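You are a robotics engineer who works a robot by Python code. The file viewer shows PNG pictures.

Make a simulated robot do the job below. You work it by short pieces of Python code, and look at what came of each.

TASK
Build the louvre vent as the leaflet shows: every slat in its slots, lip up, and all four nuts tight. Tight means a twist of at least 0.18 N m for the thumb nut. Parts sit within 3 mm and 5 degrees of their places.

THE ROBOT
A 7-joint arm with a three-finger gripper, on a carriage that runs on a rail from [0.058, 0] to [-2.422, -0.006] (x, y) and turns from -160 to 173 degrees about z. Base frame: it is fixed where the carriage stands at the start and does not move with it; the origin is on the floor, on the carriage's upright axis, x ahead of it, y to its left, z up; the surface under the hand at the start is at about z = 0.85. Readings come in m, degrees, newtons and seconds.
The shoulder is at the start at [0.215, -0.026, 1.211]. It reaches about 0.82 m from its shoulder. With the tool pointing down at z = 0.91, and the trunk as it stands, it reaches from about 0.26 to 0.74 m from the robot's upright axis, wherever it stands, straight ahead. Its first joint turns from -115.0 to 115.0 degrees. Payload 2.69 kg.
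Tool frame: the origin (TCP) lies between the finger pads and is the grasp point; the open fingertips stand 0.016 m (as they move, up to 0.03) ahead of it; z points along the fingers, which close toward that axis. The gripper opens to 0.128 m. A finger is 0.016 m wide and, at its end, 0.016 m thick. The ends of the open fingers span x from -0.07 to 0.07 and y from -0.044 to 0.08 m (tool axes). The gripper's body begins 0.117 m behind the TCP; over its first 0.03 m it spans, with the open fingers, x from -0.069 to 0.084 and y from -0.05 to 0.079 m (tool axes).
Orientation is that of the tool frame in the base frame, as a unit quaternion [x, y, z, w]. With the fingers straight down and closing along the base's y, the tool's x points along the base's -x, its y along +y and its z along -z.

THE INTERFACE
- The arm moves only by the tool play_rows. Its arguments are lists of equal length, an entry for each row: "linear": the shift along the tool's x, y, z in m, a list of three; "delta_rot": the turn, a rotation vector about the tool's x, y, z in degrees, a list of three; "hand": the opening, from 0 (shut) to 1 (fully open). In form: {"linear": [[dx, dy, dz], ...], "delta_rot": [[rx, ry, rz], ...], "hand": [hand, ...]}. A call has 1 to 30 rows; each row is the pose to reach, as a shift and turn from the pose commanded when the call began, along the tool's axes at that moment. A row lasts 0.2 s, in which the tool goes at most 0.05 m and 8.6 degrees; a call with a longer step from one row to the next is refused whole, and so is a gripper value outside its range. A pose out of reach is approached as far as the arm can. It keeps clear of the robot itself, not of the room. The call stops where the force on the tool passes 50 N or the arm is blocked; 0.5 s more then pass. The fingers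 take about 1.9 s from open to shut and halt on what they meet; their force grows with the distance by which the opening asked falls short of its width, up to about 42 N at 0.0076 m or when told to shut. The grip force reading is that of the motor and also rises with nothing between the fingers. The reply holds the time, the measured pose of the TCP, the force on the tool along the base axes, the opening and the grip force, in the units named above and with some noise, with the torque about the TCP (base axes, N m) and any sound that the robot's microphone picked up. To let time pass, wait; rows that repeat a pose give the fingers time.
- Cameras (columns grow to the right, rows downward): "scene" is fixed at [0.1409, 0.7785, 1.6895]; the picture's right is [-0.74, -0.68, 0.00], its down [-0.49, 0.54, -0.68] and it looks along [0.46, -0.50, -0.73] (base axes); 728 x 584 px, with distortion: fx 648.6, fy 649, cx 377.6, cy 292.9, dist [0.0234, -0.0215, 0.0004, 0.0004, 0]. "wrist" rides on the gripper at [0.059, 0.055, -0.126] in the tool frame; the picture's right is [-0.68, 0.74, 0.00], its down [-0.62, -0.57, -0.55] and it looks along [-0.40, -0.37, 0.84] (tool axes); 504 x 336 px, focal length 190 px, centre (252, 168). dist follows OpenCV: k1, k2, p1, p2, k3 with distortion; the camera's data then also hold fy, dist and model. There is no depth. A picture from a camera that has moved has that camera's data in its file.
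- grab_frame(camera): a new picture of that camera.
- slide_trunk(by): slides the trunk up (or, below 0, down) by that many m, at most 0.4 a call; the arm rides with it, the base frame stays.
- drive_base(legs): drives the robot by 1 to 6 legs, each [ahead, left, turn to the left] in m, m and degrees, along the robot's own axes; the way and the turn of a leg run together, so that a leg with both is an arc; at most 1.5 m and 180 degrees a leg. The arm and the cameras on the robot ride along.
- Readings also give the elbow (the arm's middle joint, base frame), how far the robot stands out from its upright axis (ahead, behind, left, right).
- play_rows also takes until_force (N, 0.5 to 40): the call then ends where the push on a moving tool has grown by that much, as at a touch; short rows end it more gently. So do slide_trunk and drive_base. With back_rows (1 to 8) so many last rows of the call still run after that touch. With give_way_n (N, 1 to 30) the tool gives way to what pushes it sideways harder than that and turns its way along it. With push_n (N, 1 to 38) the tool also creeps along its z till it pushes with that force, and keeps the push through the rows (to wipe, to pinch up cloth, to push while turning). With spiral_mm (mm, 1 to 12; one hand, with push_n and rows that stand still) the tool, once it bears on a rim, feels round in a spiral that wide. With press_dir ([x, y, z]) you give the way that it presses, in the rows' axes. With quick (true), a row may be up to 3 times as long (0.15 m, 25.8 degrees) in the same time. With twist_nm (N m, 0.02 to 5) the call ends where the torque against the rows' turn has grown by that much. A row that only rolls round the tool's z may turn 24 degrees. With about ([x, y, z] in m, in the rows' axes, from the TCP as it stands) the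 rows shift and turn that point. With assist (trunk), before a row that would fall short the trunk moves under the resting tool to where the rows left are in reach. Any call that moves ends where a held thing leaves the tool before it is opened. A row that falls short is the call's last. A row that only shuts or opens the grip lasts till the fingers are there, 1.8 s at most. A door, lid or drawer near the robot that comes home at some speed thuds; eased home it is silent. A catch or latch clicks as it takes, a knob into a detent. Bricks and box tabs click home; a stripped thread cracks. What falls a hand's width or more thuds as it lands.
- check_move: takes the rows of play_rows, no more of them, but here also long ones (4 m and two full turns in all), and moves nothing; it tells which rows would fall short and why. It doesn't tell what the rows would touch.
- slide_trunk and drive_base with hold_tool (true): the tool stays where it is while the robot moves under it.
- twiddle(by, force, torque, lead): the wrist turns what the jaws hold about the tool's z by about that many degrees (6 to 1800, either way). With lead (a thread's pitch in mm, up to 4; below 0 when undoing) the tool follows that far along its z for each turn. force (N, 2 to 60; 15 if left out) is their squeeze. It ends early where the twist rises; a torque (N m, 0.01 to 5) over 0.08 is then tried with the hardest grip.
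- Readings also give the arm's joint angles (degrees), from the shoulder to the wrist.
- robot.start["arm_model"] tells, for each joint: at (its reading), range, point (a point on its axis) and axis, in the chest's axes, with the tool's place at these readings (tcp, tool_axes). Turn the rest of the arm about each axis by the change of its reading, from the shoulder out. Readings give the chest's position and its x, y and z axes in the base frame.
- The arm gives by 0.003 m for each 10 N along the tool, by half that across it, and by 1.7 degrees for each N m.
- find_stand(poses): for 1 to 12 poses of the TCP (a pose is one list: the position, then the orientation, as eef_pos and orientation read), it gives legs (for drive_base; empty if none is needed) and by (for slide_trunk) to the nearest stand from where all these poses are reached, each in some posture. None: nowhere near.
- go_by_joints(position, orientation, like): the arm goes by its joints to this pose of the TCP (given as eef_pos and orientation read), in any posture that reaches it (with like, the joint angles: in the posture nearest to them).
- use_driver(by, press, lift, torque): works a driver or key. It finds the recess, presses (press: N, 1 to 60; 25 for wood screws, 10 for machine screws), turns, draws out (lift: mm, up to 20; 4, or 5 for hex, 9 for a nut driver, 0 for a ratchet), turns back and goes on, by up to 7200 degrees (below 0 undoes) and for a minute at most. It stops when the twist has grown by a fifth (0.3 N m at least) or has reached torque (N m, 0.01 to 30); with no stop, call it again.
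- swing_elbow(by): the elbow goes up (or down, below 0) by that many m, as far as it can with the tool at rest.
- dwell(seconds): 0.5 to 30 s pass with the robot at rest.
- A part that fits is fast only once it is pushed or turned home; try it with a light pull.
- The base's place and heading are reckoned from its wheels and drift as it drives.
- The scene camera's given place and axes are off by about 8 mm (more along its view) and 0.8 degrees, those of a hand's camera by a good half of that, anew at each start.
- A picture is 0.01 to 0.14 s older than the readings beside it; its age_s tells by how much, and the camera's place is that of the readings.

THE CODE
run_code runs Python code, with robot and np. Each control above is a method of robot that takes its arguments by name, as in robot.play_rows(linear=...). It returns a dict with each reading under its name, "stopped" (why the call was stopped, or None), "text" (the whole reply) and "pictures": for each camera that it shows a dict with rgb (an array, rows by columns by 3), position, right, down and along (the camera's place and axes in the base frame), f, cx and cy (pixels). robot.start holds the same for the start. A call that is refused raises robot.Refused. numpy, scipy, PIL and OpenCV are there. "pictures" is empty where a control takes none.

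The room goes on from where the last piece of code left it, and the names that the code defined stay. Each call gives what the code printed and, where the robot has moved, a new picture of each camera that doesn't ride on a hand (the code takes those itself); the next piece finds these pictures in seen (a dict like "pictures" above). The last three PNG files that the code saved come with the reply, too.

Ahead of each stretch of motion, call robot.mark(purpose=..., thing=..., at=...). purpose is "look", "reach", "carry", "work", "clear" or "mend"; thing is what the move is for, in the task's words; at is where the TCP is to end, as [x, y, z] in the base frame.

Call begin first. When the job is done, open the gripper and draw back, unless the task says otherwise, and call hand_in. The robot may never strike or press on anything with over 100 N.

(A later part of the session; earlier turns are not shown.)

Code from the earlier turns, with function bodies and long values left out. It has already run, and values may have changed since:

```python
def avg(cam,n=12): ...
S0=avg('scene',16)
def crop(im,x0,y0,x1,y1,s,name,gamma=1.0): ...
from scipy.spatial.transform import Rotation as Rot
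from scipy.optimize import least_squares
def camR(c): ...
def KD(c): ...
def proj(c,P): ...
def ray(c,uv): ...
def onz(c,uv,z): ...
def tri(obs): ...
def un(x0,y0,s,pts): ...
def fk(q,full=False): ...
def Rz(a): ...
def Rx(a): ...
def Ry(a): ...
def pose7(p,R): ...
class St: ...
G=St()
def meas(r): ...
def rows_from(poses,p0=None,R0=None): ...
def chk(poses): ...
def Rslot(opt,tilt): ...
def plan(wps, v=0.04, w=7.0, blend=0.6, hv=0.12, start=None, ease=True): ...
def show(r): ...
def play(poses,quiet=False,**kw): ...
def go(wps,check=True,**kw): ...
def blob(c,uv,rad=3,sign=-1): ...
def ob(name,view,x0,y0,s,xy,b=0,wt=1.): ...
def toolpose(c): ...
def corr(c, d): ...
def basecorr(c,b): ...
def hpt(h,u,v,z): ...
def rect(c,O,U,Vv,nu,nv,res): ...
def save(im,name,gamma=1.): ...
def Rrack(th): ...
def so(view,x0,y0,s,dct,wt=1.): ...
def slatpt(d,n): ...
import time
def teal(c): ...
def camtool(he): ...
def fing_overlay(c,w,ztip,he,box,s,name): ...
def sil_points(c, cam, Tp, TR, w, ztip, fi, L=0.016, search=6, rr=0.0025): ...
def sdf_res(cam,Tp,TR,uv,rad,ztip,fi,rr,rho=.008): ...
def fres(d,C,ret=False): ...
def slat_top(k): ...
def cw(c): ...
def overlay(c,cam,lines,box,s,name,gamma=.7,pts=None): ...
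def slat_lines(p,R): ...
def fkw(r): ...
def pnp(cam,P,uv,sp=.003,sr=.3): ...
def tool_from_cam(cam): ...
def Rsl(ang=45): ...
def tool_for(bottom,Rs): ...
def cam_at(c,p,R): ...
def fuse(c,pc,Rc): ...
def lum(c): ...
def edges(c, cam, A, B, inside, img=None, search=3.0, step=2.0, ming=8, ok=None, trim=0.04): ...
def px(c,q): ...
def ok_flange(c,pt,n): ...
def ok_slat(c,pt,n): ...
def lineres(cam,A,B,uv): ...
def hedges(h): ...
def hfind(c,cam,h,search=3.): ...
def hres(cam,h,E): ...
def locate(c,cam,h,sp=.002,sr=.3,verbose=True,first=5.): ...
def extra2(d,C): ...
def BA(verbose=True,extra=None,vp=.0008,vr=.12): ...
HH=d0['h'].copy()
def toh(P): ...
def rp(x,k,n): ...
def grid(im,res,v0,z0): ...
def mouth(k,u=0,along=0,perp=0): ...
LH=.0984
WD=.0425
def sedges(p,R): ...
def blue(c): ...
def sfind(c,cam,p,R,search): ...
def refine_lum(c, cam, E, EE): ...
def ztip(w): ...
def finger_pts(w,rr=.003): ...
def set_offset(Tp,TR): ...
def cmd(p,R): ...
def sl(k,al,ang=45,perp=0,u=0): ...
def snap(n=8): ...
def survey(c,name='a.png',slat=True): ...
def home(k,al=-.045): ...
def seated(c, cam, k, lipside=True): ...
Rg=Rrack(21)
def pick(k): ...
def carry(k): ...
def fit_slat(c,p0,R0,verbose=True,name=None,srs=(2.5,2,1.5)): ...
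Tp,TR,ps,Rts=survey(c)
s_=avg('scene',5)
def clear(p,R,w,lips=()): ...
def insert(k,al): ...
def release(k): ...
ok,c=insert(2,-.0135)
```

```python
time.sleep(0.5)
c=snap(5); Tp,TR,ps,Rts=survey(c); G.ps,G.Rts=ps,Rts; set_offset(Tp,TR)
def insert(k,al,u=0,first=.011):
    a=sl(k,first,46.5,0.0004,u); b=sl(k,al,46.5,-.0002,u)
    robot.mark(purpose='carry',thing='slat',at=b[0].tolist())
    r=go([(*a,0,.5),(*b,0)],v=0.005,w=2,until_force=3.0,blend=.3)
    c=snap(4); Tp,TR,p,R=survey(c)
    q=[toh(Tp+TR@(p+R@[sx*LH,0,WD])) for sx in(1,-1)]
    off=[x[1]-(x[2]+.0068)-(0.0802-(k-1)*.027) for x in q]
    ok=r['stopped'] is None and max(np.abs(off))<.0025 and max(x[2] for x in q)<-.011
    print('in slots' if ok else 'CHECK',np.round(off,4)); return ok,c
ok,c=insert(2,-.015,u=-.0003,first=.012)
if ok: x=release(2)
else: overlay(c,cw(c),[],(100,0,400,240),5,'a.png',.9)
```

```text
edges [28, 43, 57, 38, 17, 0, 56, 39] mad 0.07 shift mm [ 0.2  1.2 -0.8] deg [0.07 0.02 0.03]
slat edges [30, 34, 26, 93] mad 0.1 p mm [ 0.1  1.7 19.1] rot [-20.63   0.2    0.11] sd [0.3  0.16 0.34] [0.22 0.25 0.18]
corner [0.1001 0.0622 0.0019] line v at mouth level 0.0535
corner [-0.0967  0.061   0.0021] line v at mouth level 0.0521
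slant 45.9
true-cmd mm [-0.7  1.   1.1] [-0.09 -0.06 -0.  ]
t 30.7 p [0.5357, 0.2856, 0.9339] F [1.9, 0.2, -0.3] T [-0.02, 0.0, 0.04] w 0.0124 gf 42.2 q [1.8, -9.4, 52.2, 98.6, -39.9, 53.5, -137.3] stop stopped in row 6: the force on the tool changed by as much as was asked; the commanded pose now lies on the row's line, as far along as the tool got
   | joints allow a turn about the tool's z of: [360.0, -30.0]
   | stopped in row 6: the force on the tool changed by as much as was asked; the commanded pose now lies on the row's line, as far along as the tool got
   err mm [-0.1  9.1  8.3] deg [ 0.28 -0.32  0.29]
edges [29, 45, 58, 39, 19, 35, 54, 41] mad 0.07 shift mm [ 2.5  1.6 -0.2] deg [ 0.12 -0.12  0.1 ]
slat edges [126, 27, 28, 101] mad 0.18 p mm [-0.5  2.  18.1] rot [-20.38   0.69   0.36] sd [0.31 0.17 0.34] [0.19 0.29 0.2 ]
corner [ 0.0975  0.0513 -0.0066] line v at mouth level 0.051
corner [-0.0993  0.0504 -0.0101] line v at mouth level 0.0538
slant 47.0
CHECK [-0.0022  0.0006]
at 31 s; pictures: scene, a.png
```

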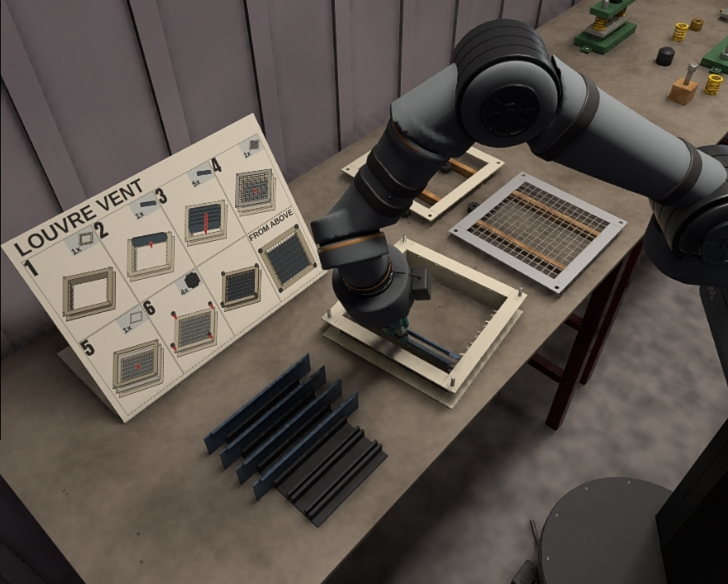

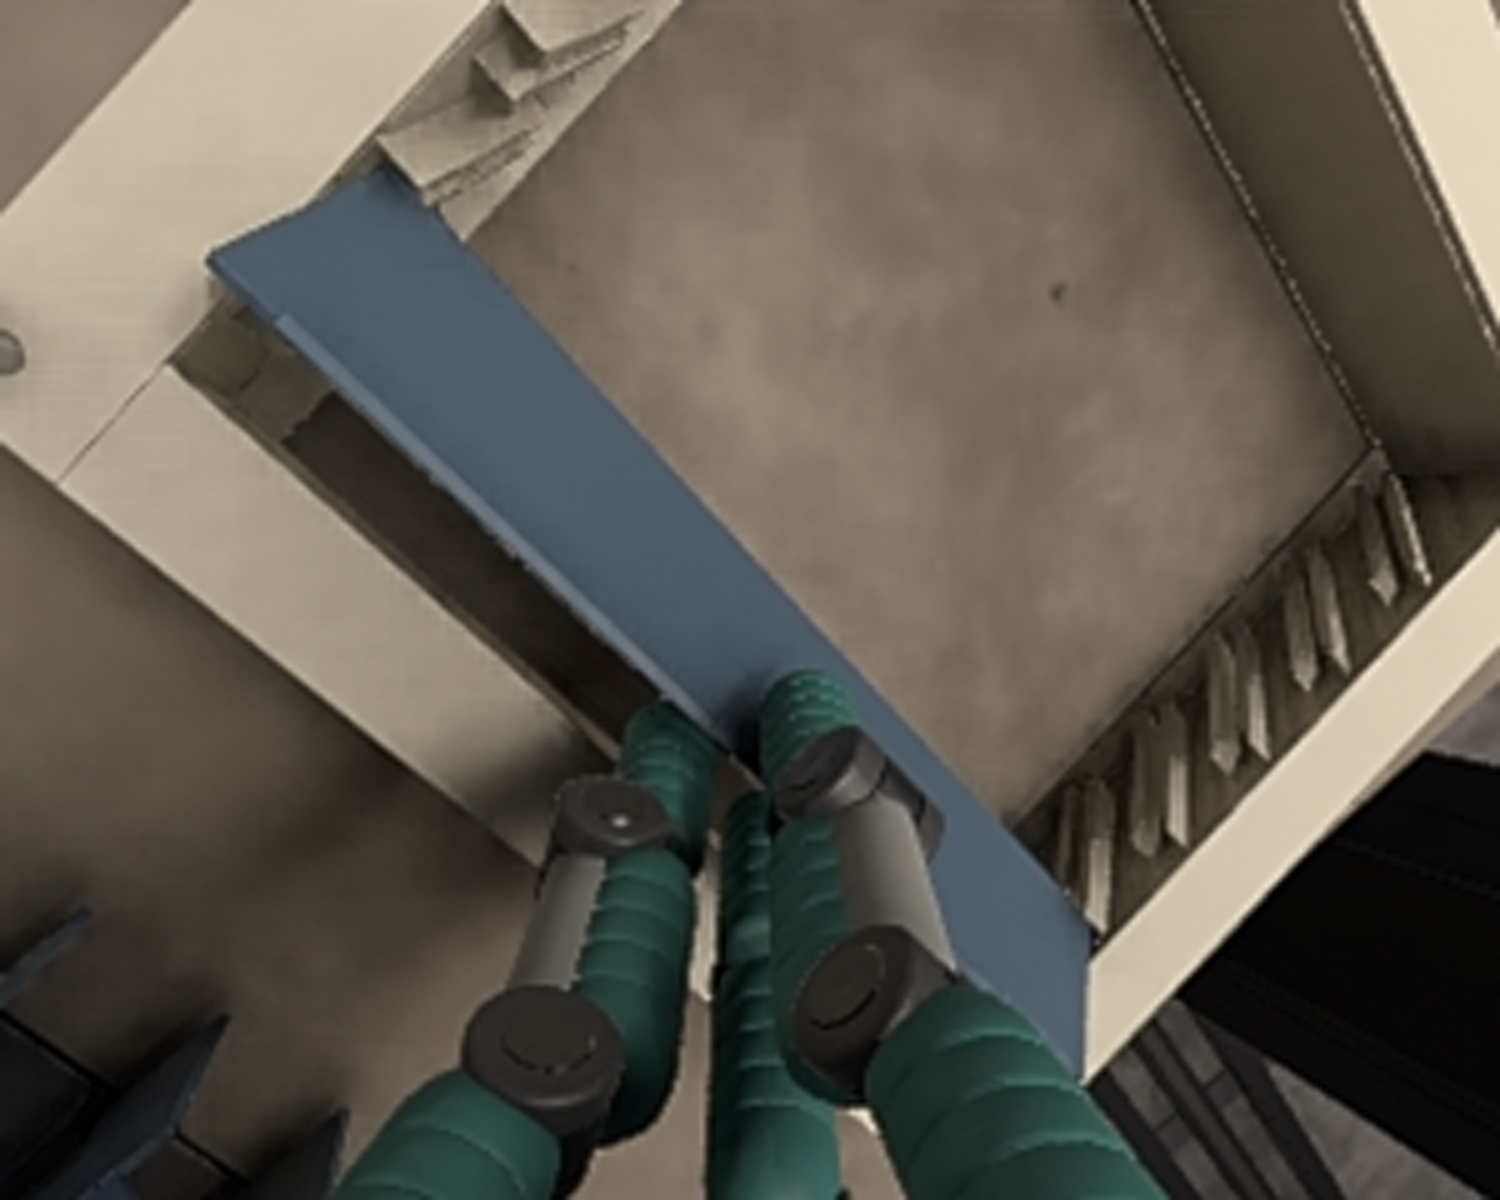

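```python
def hshift(s_=None,verbose=True):
    s_=avg('scene',5) if s_ is None else s_
    h=HH.copy(); cam=G.C['S']
    for sr in (3,1.5):
        E=hfind(s_,cam,h,sr)
        x=least_squares(lambda x:hres(cam,np.r_[x,HH[3:]],E),h[:3],loss='cauchy',f_scale=.3,x_scale=[.001,.001,.3]).x; h[:3]=x
    if verbose: print('housing shift mm/deg',((h[:2]-HH[:2])*1000).round(2),(h[2]-HH[2]).round(2),[len(e) for e in E])
    return h,s_
_=hshift(S0); h,s_=hshift()
c=snap(6); Tp,TR,ps,Rts=survey(c)
overlay(c,camtool(G.d['he']),slat_lines(ps,Rts),(120,10,340,230),6,'a.png',.9)
overlay(s_,G.C['S'],slat_lines(Tp+TR@ps,TR@Rts),(400,325,470,385),16,'b.png')
```

```text
housing shift mm/deg [-0.02  0.01] 0.03 [48, 65, 53, 57, 41, 53, 43, 49]
housing shift mm/deg [ 0.02 -0.01] 0.04 [11, 48, 53, 57, 3, 34, 41, 49]
edges [29, 47, 58, 39, 19, 37, 54, 41] mad 0.07 shift mm [ 2.6  1.6 -0.2] deg [ 0.12 -0.13  0.1 ]
slat edges [130, 27, 28, 101] mad 0.19 p mm [-0.5  2.  18.1] rot [-20.4    0.7    0.38] sd [0.31 0.17 0.34] [0.19 0.29 0.2 ]
corner [ 0.0974  0.0512 -0.0065] line v at mouth level 0.0509
corner [-0.0993  0.0504 -0.0101] line v at mouth level 0.0538
slant 47.0
at 31 s; pictures: a.png, b.png
```

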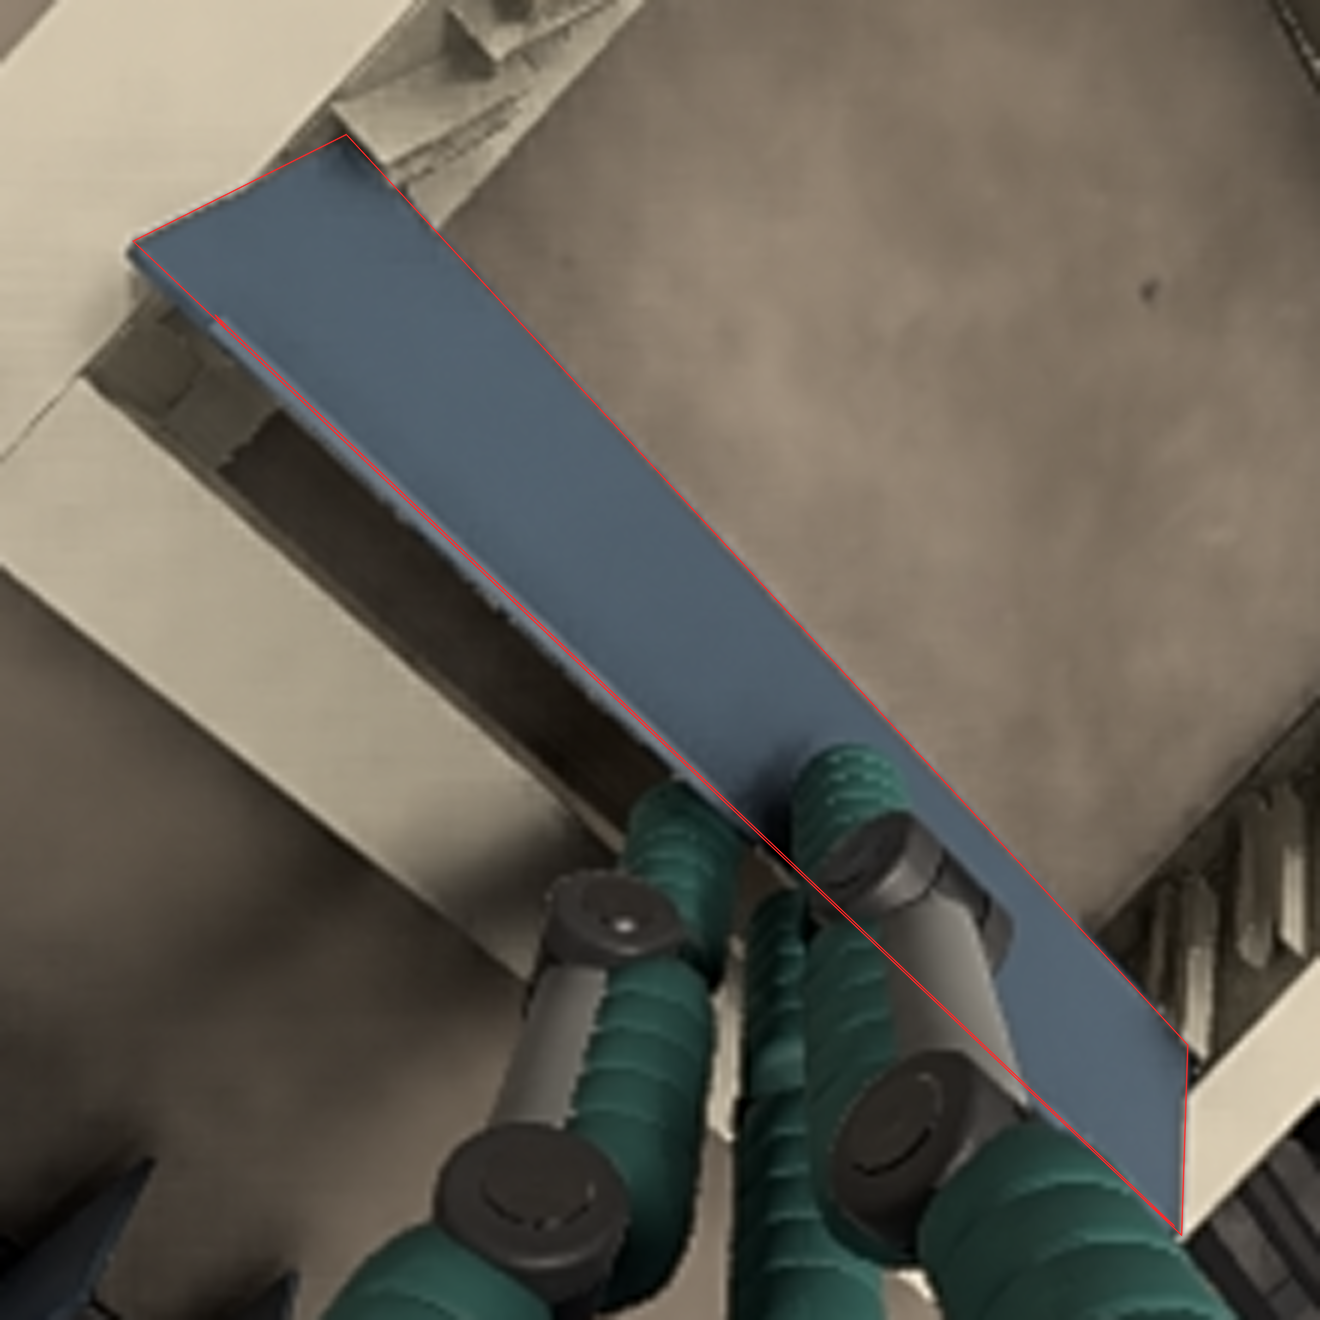

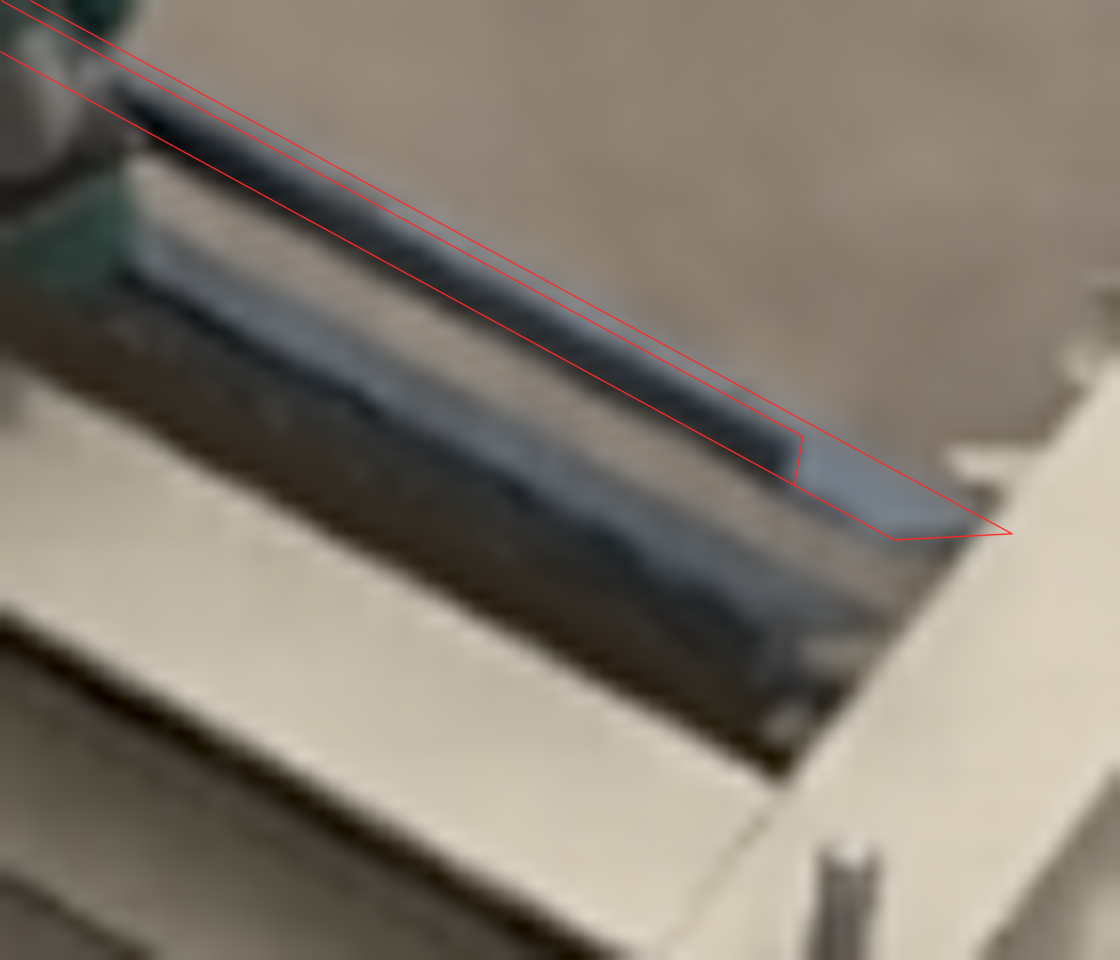

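```python
set_offset(Tp,TR)
for sx in(1,-1): print(toh(Tp+TR@(G.ps+G.Rts@[sx*LH,0,WD])))
b=sl(2,-.015,46.5,-.0002,0.0003); print(toh(b[0])-toh(G.p))
robot.mark(purpose='carry',thing='slat',at=b[0].tolist())
r=go([(*b,0)],v=0.005,w=2,until_force=4.5,blend=.3)
c=snap(4); Tp,TR=survey(c,slat=False)
q=[toh(Tp+TR@(G.ps+G.Rts@[sx*LH,0,WD])) for sx in(1,-1)]; print(q)
if r['stopped'] is None: x=release(2)
else: overlay(c,cw(c),[],(100,0,400,240),5,'a.png',.9)
```

```text
true-cmd mm [-2.5 -0.7  1.2] [-0.06 -0.21 -0.12]
[ 0.0977  0.0509 -0.0084]
[-0.0991  0.0503 -0.0101]
[ 0.0016 -0.0076 -0.0084]
t 31.7 p [0.5364, 0.2781, 0.9271] F [1.9, -1.6, 1.6] T [-0.13, -0.09, -0.11] w 0.0124 gf 42.0 q [2.3, -8.9, 53.9, 97.5, -39.8, 53.8, -138.0] stop None
   | joints allow a turn about the tool's z of: [360.0, -30.0]
   err mm [-1.8 -0.1  1.6] deg [-0.44  0.28 -0.56]
edges [31, 58, 54, 39, 26, 36, 60, 42] mad 0.09 shift mm [ 1.8  1.5 -0.5] deg [-0.05 -0.01  0.3 ]
[array([ 0.0976,  0.0421, -0.0175]), array([-0.0992,  0.044 , -0.016 ])]
t 32.9 p [0.5374, 0.2771, 0.9268] F [0.0, 0.7, 0.1] T [0.01, -0.03, -0.03] w 0.0229 gf 0.0 q [2.5, -8.9, 53.7, 97.9, -39.6, 53.2, -138.5] stop None
   | mean force: [0.68, -0.15, 0.24]
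   | joints allow a turn about the tool's z of: [360.0, -30.0]
   err mm [-1.   0.3  0.8] deg [-0.01  0.55  0.09]
edges [31, 65, 50, 40, 34, 36, 61, 43] mad 0.09 shift mm [1.5 1.1 0.3] deg [-0.01  0.    0.1 ]
slat 2 depth mm [-53.1 -52.1] 57
at 33 s; pictures: scene, a.png
```

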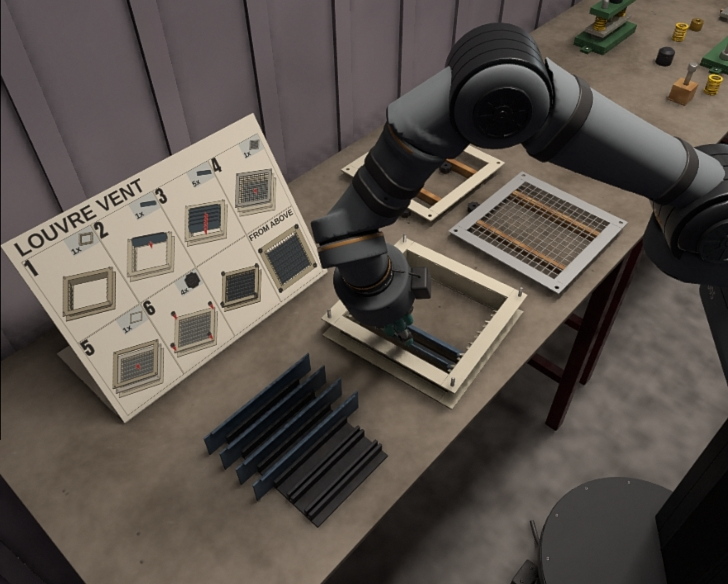

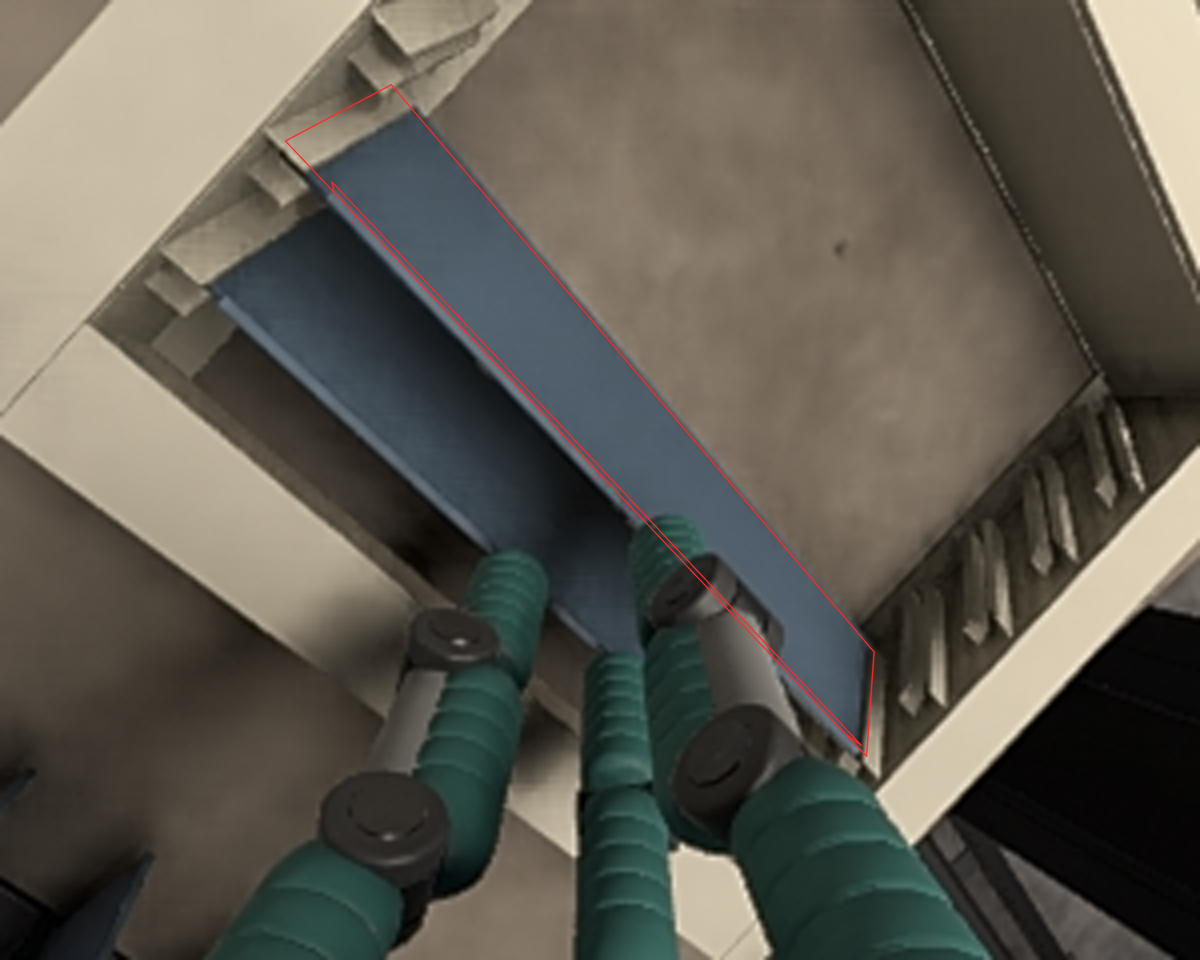

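```python
def resync():
    c=snap(4); Tp,TR=survey(c,slat=False); print('resync mm',((Tp-G.p)*1000).round(1),np.degrees(Rot.from_matrix(TR@G.R.T).as_rotvec()).round(2)); G.p,G.R=Tp,TR
resync()
def carry(k):
    G.ps=np.array([0,.0019,.019]); G.Rts=Rx(-20.4)
    ph,Rh=tool_for(mouth(k,along=0.0145,perp=0.0005),Rsl(46.5))
    p1,_=tool_for(mouth(k,along=0.034,perp=0.0005),Rsl(46.5))
    via,_=tool_for(mouth(k,along=0.062,perp=0.002),Rsl(46.5))
    robot.mark(purpose='carry',thing='slat',at=ph.tolist())
    return go([(G.p+[0,0,0.022],Rg,0,0.35),(G.p+[0,0,0.07],Rg,0,0.8),(via,Rh,0),(p1,Rh,0,0.5),(ph,Rh,0,0.2)],w=7.5)
def hover_fit():
    time.sleep(.3); c=snap(6); Tp,TR,ps,Rts=survey(c); G.ps,G.Rts=ps,Rts; set_offset(Tp,TR)
    overlay(c,camtool(G.d['he']),slat_lines(ps,Rts),(120,10,340,230),5,'a.png',.9); return c
r=pick(3)
assert .010<r['grip_width']<.015 and r['stopped'] is None
r=carry(3); c=hover_fit()
```

```text
edges [31, 65, 52, 40, 34, 36, 61, 43] mad 0.09 shift mm [1.5 1.1 0.3] deg [-0.01  0.    0.1 ]
resync mm [-2.8  0.   0.9] [-0.06  0.37 -0.12]
22 rows
t 38.6 p [0.5091, 0.4908, 0.9165] F [-1.1, 1.3, 0.6] T [0.0, 0.04, 0.05] w 0.0122 gf 42.0 q [-21.0, 0.6, 54.6, 98.2, -56.6, 26.6, 5.0] stop None
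   | mean force: [-0.04, -0.03, -0.2]
   | joints allow a turn about the tool's z of: [230.0, -180.0]
   err mm [-0.  -0.8 -1. ] deg [-0.14  0.14 -0.11]
t 43.5 p [0.5377, 0.2699, 0.9449] F [0.3, 1.0, -1.5] T [0.03, 0.02, 0.01] w 0.0122 gf 41.8 q [4.1, -11.1, 50.0, 100.5, -40.8, 54.6, -137.6] stop None
   | joints allow a turn about the tool's z of: [320.0, -30.0]
   err mm [ 1.5 -1.2 -2.9] deg [-0.26 -0.1   0.07]
edges [44, 46, 51, 45, 24, 28, 47, 47] mad 0.07 shift mm [ 1.3  1.4 -0.3] deg [ 0.03 -0.03  0.15]
slat edges [26, 33, 27, 22] mad 0.13 p mm [-0.8  2.3 17.4] rot [-18.75   0.46   0.2 ] sd [0.32 0.2  0.35] [0.29 0.3  0.19]
corner [0.0968 0.037  0.0056] line v at mouth level 0.0246
corner [-0.1     0.0371  0.0036] line v at mouth level 0.0267
slant 47.9
true-cmd mm [-1.1 -0.2 -0.1] [-0.25 -0.13 -0.12]
at 44 s; pictures: scene, a.png
```

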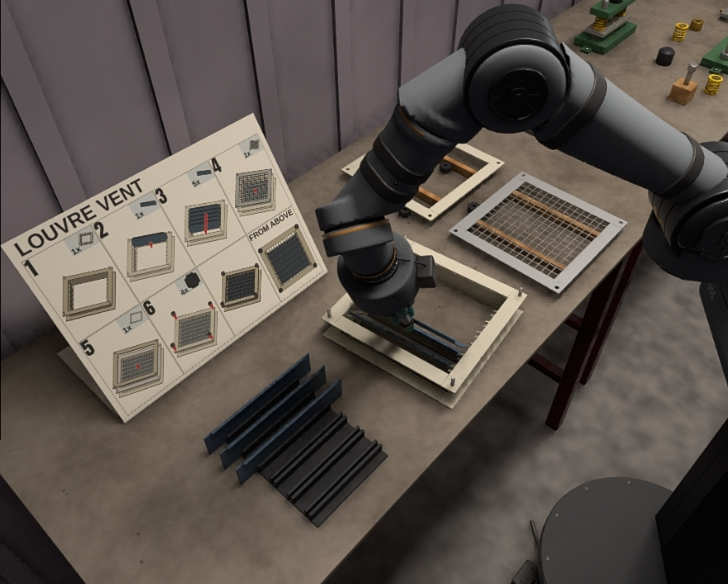

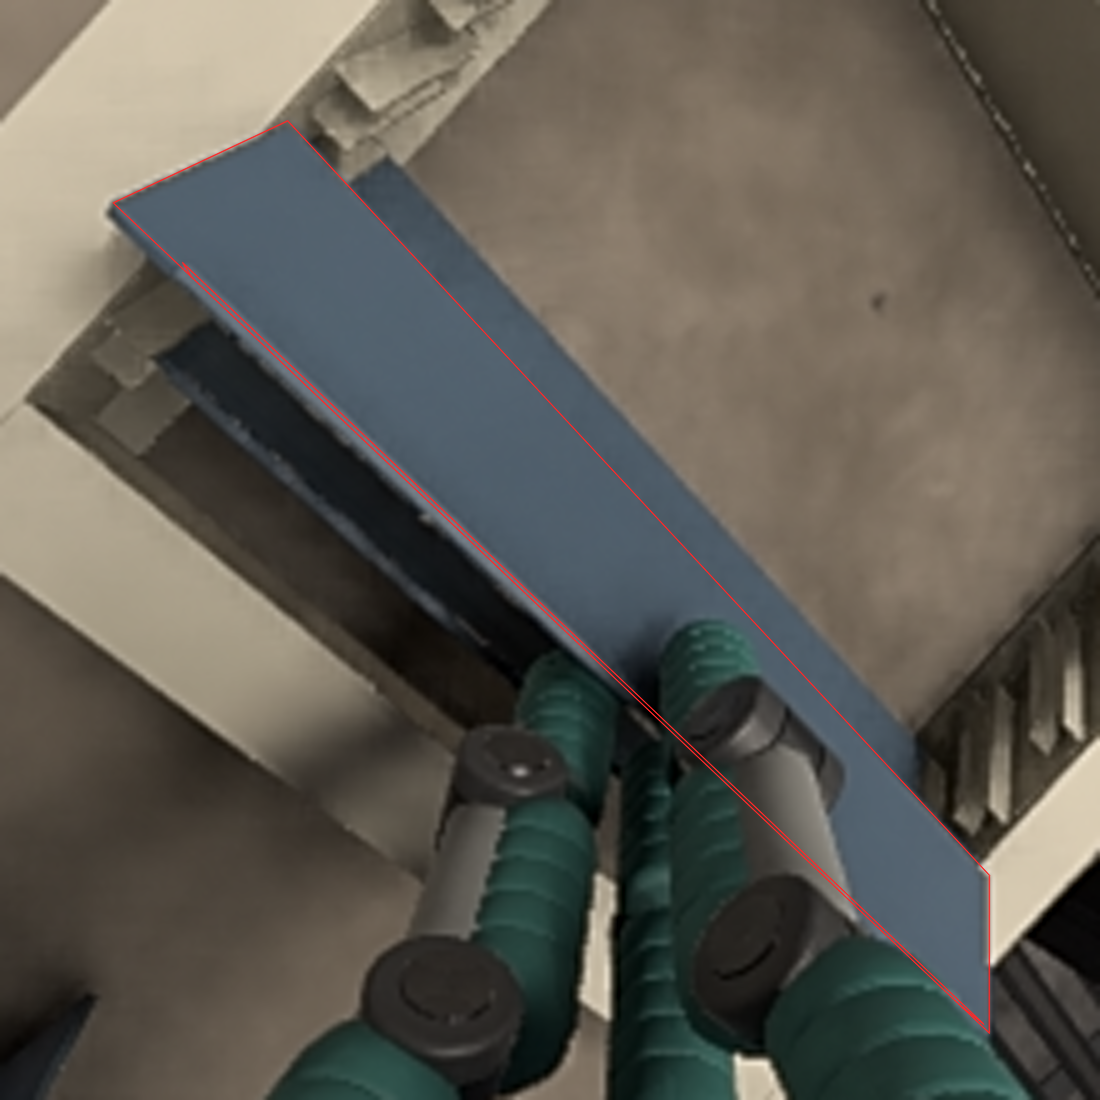

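```python
def fit_slat(c,p0,R0,verbose=True,name=None,srs=(2.5,2,1.5)):
    ct=camtool(G.d['he']); x=np.zeros(6)
    def pr(x): return p0+x[:3],R0@Rot.from_rotvec(x[3:]).as_matrix()
    for sr in srs:
        p,R=pr(x); EE=sedges(p,R)
        E=refine_lum(c,ct,[edges(c,ct,A,B,I,img=blue(c),search=sr,step=1.,ming=6,ok=ok_slat,trim=.015 if i in(0,3) else .06) for i,(A,B,I) in enumerate(EE)],EE)
        def f(x):
            return np.concatenate([lineres(ct,A,B,uv)/.8 for (A,B,I),uv in zip(sedges(*pr(x)),E) if len(uv)>2]+[x[:3]/[.002,.0003,.001],x[3:]/np.radians([1.5,.2,.2])])
        s=least_squares(f,x,loss='soft_l1',f_scale=1.,x_scale='jac'); x=s.x
    p,R=pr(x)
    if verbose: print('slat edges',[len(e) for e in E],'mad',np.median(np.abs(s.fun*.8)).round(2),'p mm',(p*1000).round(1),'rot',np.degrees(Rot.from_matrix(R).as_rotvec()).round(2))
    return p,R
G.ps=np.array([0,.0019,.019]); G.Rts=Rx(-20.4)
c=hover_fit()
def insert(k,al=-.015,u=0):
    a=sl(k,.0115,46.5,0.0003,u); b=sl(k,al,46.3,-.0002,u)
    robot.mark(purpose='carry',thing='slat',at=b[0].tolist())
    r=go([(*a,0,.35),(*b,0)],v=0.005,w=2,until_force=4.5,blend=.3)
    c=snap(4); Tp,TR=survey(c,slat=False)
    q=[toh(Tp+TR@(G.ps+G.Rts@[sx*LH,0,WD])) for sx in(1,-1)]
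    off=[x[1]-(x[2]+.0068)-(0.0802-(k-1)*.027) for x in q]
    ok=r['stopped'] is None and max(np.abs(off))<.0028 and max(x[2] for x in q)<-.012
    print('in slots' if ok else 'CHECK',q,np.round(off,4))
    if not ok: overlay(c,cw(c),[],(100,0,400,240),5,'a.png',.9)
    return ok
if insert(3): x=release(3)
```

```text
edges [44, 45, 49, 45, 24, 27, 47, 47] mad 0.07 shift mm [ 1.3  1.4 -0.4] deg [ 0.02 -0.04  0.14]
slat edges [27, 33, 27, 22] mad 0.17 p mm [-0.4  2.  17.9] rot [-19.15   0.02   0.01]
corner [0.0969 0.0367 0.0045] line v at mouth level 0.0254
corner [-0.0999  0.0371  0.0041] line v at mouth level 0.0262
slant 47.5
true-cmd mm [-1.1 -0.2 -0.1] [-0.24 -0.13 -0.12]
t 45.8 p [0.5411, 0.2499, 0.9241] F [0.0, -0.6, -0.2] T [-0.01, -0.03, 0.01] w 0.0122 gf 42.2 q [5.4, -10.8, 53.0, 101.8, -43.0, 50.6, -134.2] stop None
   | joints allow a turn about the tool's z of: [310.0, -30.0]
   err mm [ 1.  -1.4 -1.1] deg [ 0.03 -0.14 -0.17]
edges [49, 40, 47, 51, 41, 36, 44, 54] mad 0.1 shift mm [ 1.4  0.1 -0.6] deg [-0.07 -0.15  0.1 ]
in slots [array([ 0.0991,  0.0152, -0.017 ]), array([-0.0977,  0.0157, -0.0173])] [-0.0008 -0.    ]
t 47.0 p [0.5396, 0.2498, 0.9255] F [-0.3, 0.5, -0.5] T [-0.01, 0.0, 0.02] w 0.0227 gf 0.0 q [5.5, -10.9, 52.7, 102.2, -43.0, 50.5, -134.1] stop None
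   | mean force: [-0.23, -0.2, -0.04]
   | joints allow a turn about the tool's z of: [310.0, -30.0]
   err mm [-0.7 -0.1 -0.3] deg [ 0.03 -0.26 -0.14]
edges [50, 48, 49, 51, 52, 41, 47, 54] mad 0.09 shift mm [ 1.2  0.3 -0.8] deg [ 0.01 -0.1   0.11]
slat 3 depth mm [-53.1 -52.1] 48
at 47 s; pictures: scene, a.png
```

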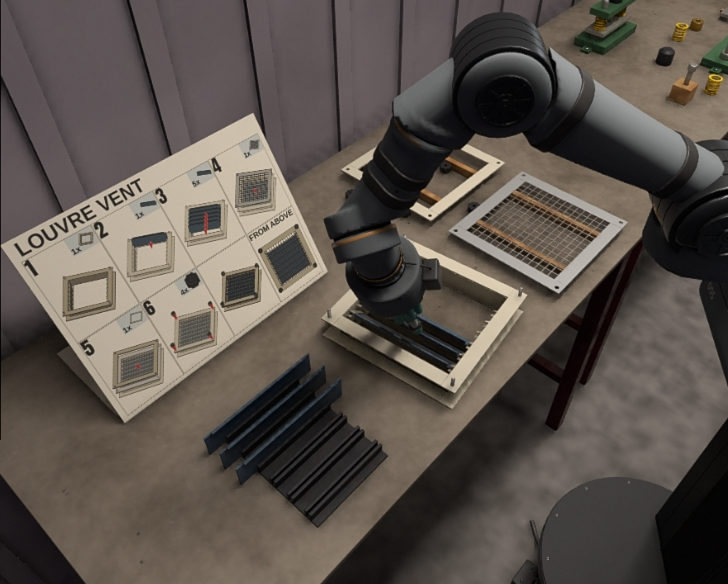

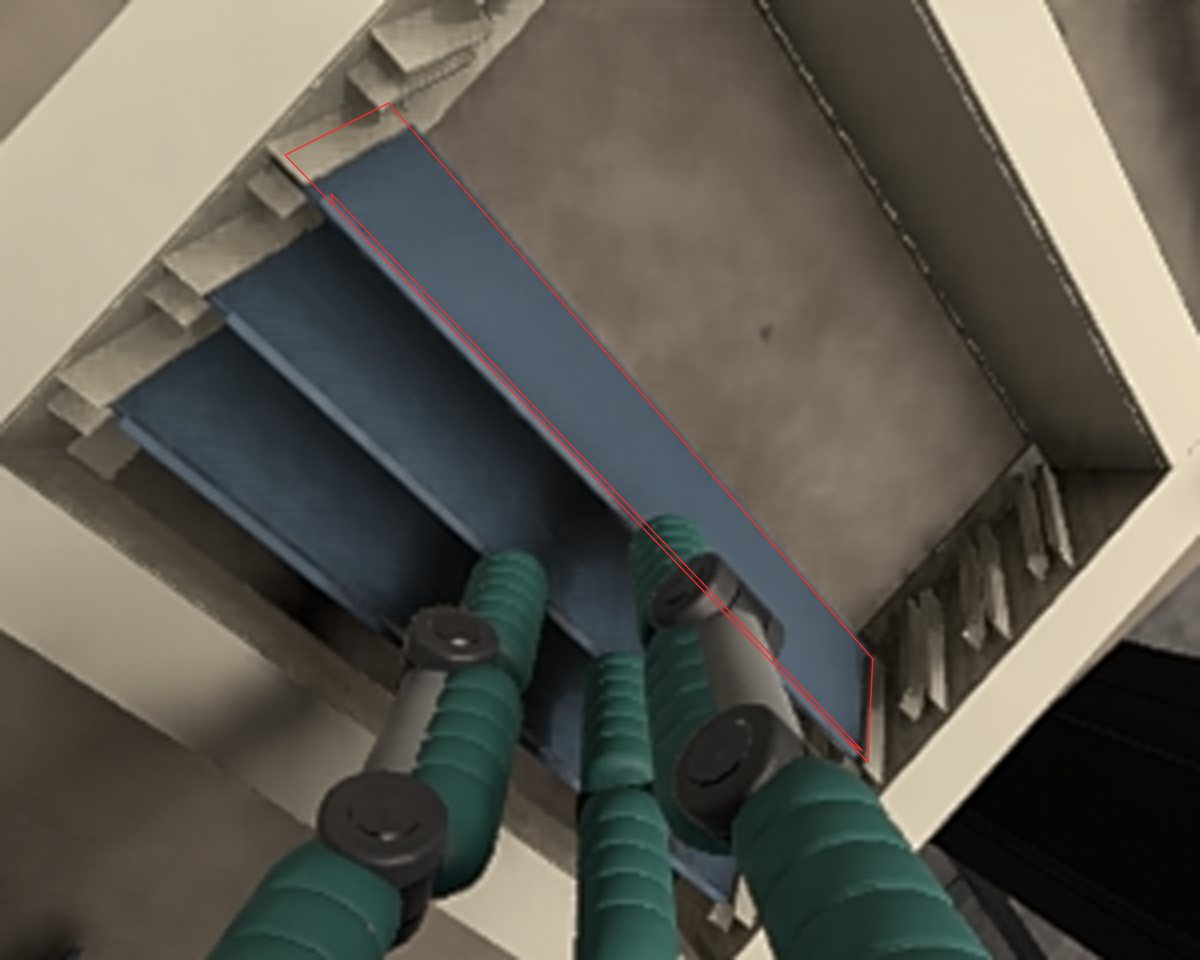

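```python
def carry(k):
    G.ps=np.array([-.0003,.0019,.0185]); G.Rts=Rx(-19.8)
    ph,Rh=tool_for(mouth(k,u=.0005,along=0.0145,perp=0.0005),Rsl(46.5))
    p1,_=tool_for(mouth(k,u=.0005,along=0.034,perp=0.0005),Rsl(46.5))
    via,_=tool_for(mouth(k,u=.0005,along=0.062,perp=0.002),Rsl(46.5))
    robot.mark(purpose='carry',thing='slat',at=ph.tolist())
    return go([(G.p+[0,0,0.022],Rg,0,0.35),(G.p+[0,0,0.07],Rg,0,0.8),(via,Rh,0),(p1,Rh,0,0.5),(ph,Rh,0,0.2)],w=7.5)
def one_slat(k):
    r=pick(k)
    assert .010<r['grip_width']<.015 and r['stopped'] is None
    r=carry(k); assert r['stopped'] is None
    c=hover_fit()
    assert np.linalg.norm(G.op)<.004 and np.linalg.norm(G.ps-[0,.002,.0185])<.003
    if insert(k,u=-.0003): return release(k)
x=one_slat(4)
```

```text
22 rows
t 52.5 p [0.5429, 0.4907, 0.9159] F [-2.5, 0.0, -0.5] T [-0.02, 0.2, 0.02] w 0.0123 gf 41.3 q [-15.5, -2.9, 57.2, 90.9, -49.4, 29.5, -6.3] stop None
   | mean force: [-1.09, -0.24, 0.04]
   | joints allow a turn about the tool's z of: [230.0, -160.0]
   err mm [-0.2 -0.9 -1.6] deg [-0.25  0.22  0.04]
t 57.4 p [0.5426, 0.2422, 0.9464] F [0.2, 0.1, -1.3] T [-0.01, 0.0, 0.02] w 0.0123 gf 41.3 q [7.8, -12.9, 48.8, 103.9, -42.0, 52.2, -136.6] stop None
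   | joints allow a turn about the tool's z of: [360.0, -30.0]
   err mm [ 2.3 -2.2 -0.9] deg [-0.01  0.13 -0.21]
edges [62, 28, 46, 54, 41, 25, 38, 58] mad 0.08 shift mm [ 0.8  0.5 -0.7] deg [-0.03 -0.05  0.1 ]
slat edges [31, 33, 23, 24] mad 0.27 p mm [-0.3  1.9 18.2] rot [-19.89  -0.01   0.09]
corner [0.0985 0.0078 0.0047] line v at mouth level -0.0038
corner [-0.0983  0.0089  0.0049] line v at mouth level -0.0028
slant 46.4
true-cmd mm [-0.  -0.9  0.6] [-0.03  0.07 -0.25]
t 59.2 p [0.5423, 0.2365, 0.9354] F [0.6, 0.1, -0.6] T [0.05, -0.01, 0.11] w 0.0123 gf 41.5 q [8.4, -13.1, 50.2, 105.1, -43.1, 49.2, -134.3] stop stopped in row 7: the force on the tool changed by as much as was asked; the commanded pose now lies on the row's line, as far along as the tool got
   | joints allow a turn about the tool's z of: [310.0, -30.0]
   | stopped in row 7: the force on the tool changed by as much as was asked; the commanded pose now lies on the row's line, as far along as the tool got
   err mm [ 0.3 11.6 10.5] deg [0.05 0.09 0.19]
edges [60, 33, 45, 58, 46, 23, 39, 61] mad 0.1 shift mm [1.1 0.9 0.4] deg [ 0.   -0.05  0.07]
CHECK [array([ 0.0985,  0.0018, -0.0077]), array([-0.0983,  0.0006, -0.0079])] [0.0035 0.0024]
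at 59 s; pictures: scene, a.png
```

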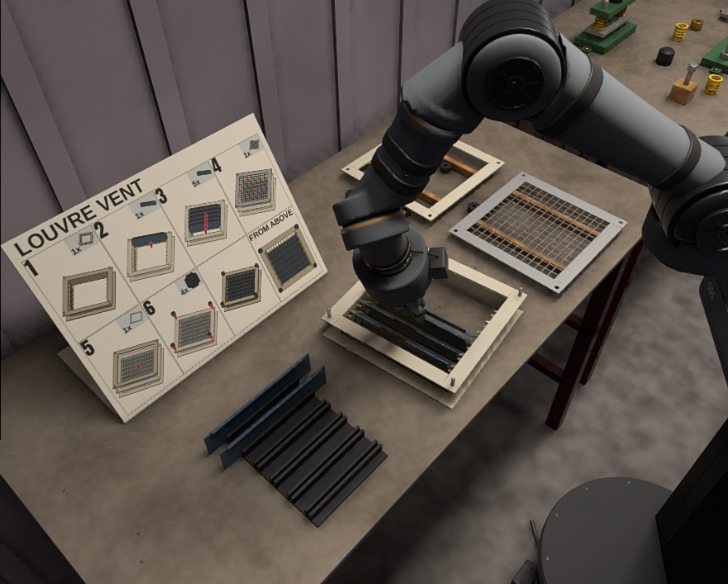

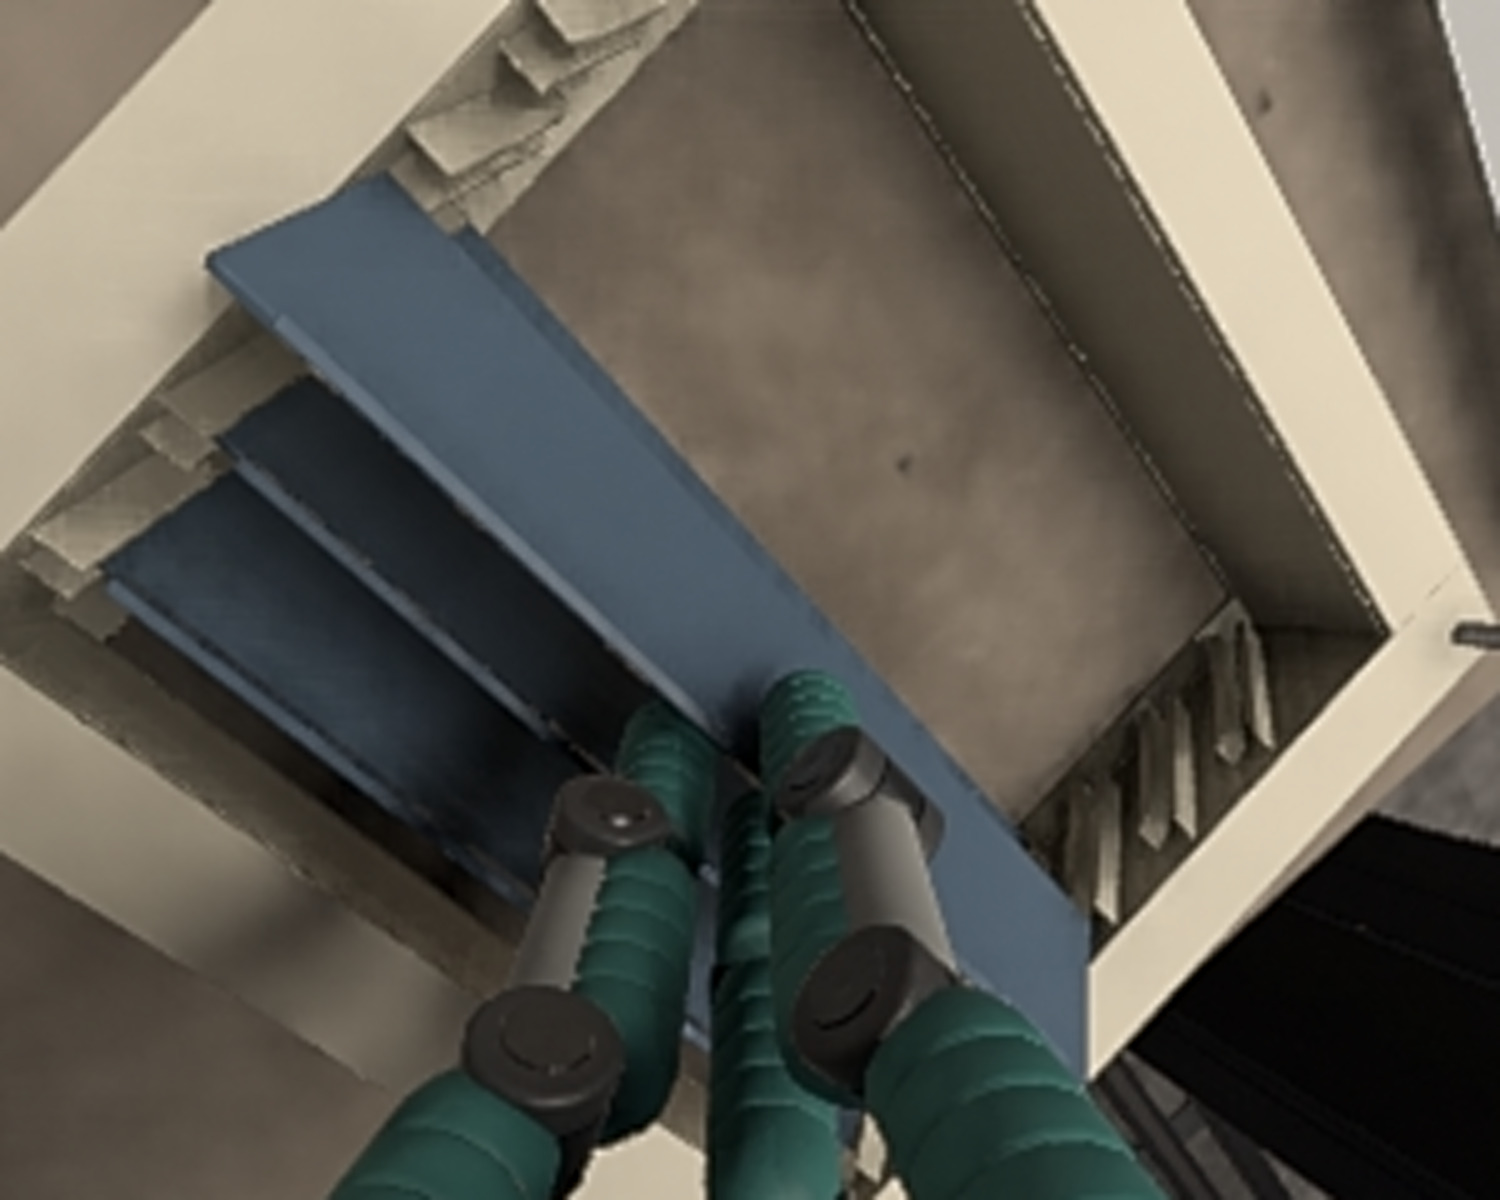

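```python
c=snap(5); Tp,TR=survey(c,slat=False); set_offset(Tp,TR)
def finish(k,a0,al=-.015,u=0):
    a=sl(k,a0,46.5,0.0004,u); b=sl(k,al,46.3,0,u)
    robot.mark(purpose='carry',thing='slat',at=b[0].tolist())
    r=go([(*a,0,.4),(*b,0)],v=0.005,w=2,until_force=4.5,blend=.3)
    c=snap(4); Tp,TR=survey(c,slat=False)
    q=[toh(Tp+TR@(G.ps+G.Rts@[sx*LH,0,WD])) for sx in(1,-1)]
    off=[x[1]-(x[2]+.0068)-(0.0802-(k-1)*.027) for x in q]
    ok=r['stopped'] is None and max(np.abs(off))<.0028 and max(x[2] for x in q)<-.012
    print('in slots' if ok else 'CHECK',q,np.round(off,4))
    if not ok: overlay(c,cw(c),[],(100,0,400,240),5,'a.png',.9)
    return ok
if finish(4,0.0015): x=release(4)
```

```text
edges [60, 36, 47, 58, 46, 24, 39, 61] mad 0.1 shift mm [1.1 0.9 0.4] deg [ 0.01 -0.05  0.07]
true-cmd mm [-1.7 -0.1 -0.1] [-0.07 -0.06 -0.07]
t 60.9 p [0.5421, 0.2212, 0.9234] F [0.0, -0.5, -0.7] T [0.02, 0.03, 0.0] w 0.0123 gf 42.0 q [9.6, -12.9, 51.1, 106.8, -44.3, 46.3, -131.9] stop None
   | joints allow a turn about the tool's z of: [300.0, -40.0]
   err mm [-1.9 -2.8 -2.4] deg [-0.07 -0.05 -0.23]
edges [65, 45, 44, 62, 57, 20, 43, 65] mad 0.11 shift mm [ 1.6  0.6 -0.3] deg [ 0.   -0.07  0.05]
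in slots [array([ 0.0979, -0.0129, -0.0175]), array([-0.0989, -0.0125, -0.0176])] [-0.0014 -0.0008]
t 61.8 p [0.5427, 0.2202, 0.9251] F [-0.5, -0.1, 0.3] T [-0.03, 0.01, -0.02] w 0.0227 gf 0.0 q [9.8, -12.9, 50.9, 107.1, -44.4, 46.2, -131.8] stop None
   | mean force: [-0.13, -0.39, -0.11]
   | joints allow a turn about the tool's z of: [300.0, -40.0]
   err mm [-1.5 -2.5 -1.3] deg [-0.07 -0.05 -0.23]
edges [66, 53, 44, 63, 67, 28, 46, 65] mad 0.11 shift mm [2.  0.5 0.7] deg [-0.02 -0.07  0.05]
slat 4 depth mm [-52.7 -51.8] 30
at 62 s; pictures: scene, a.png
```

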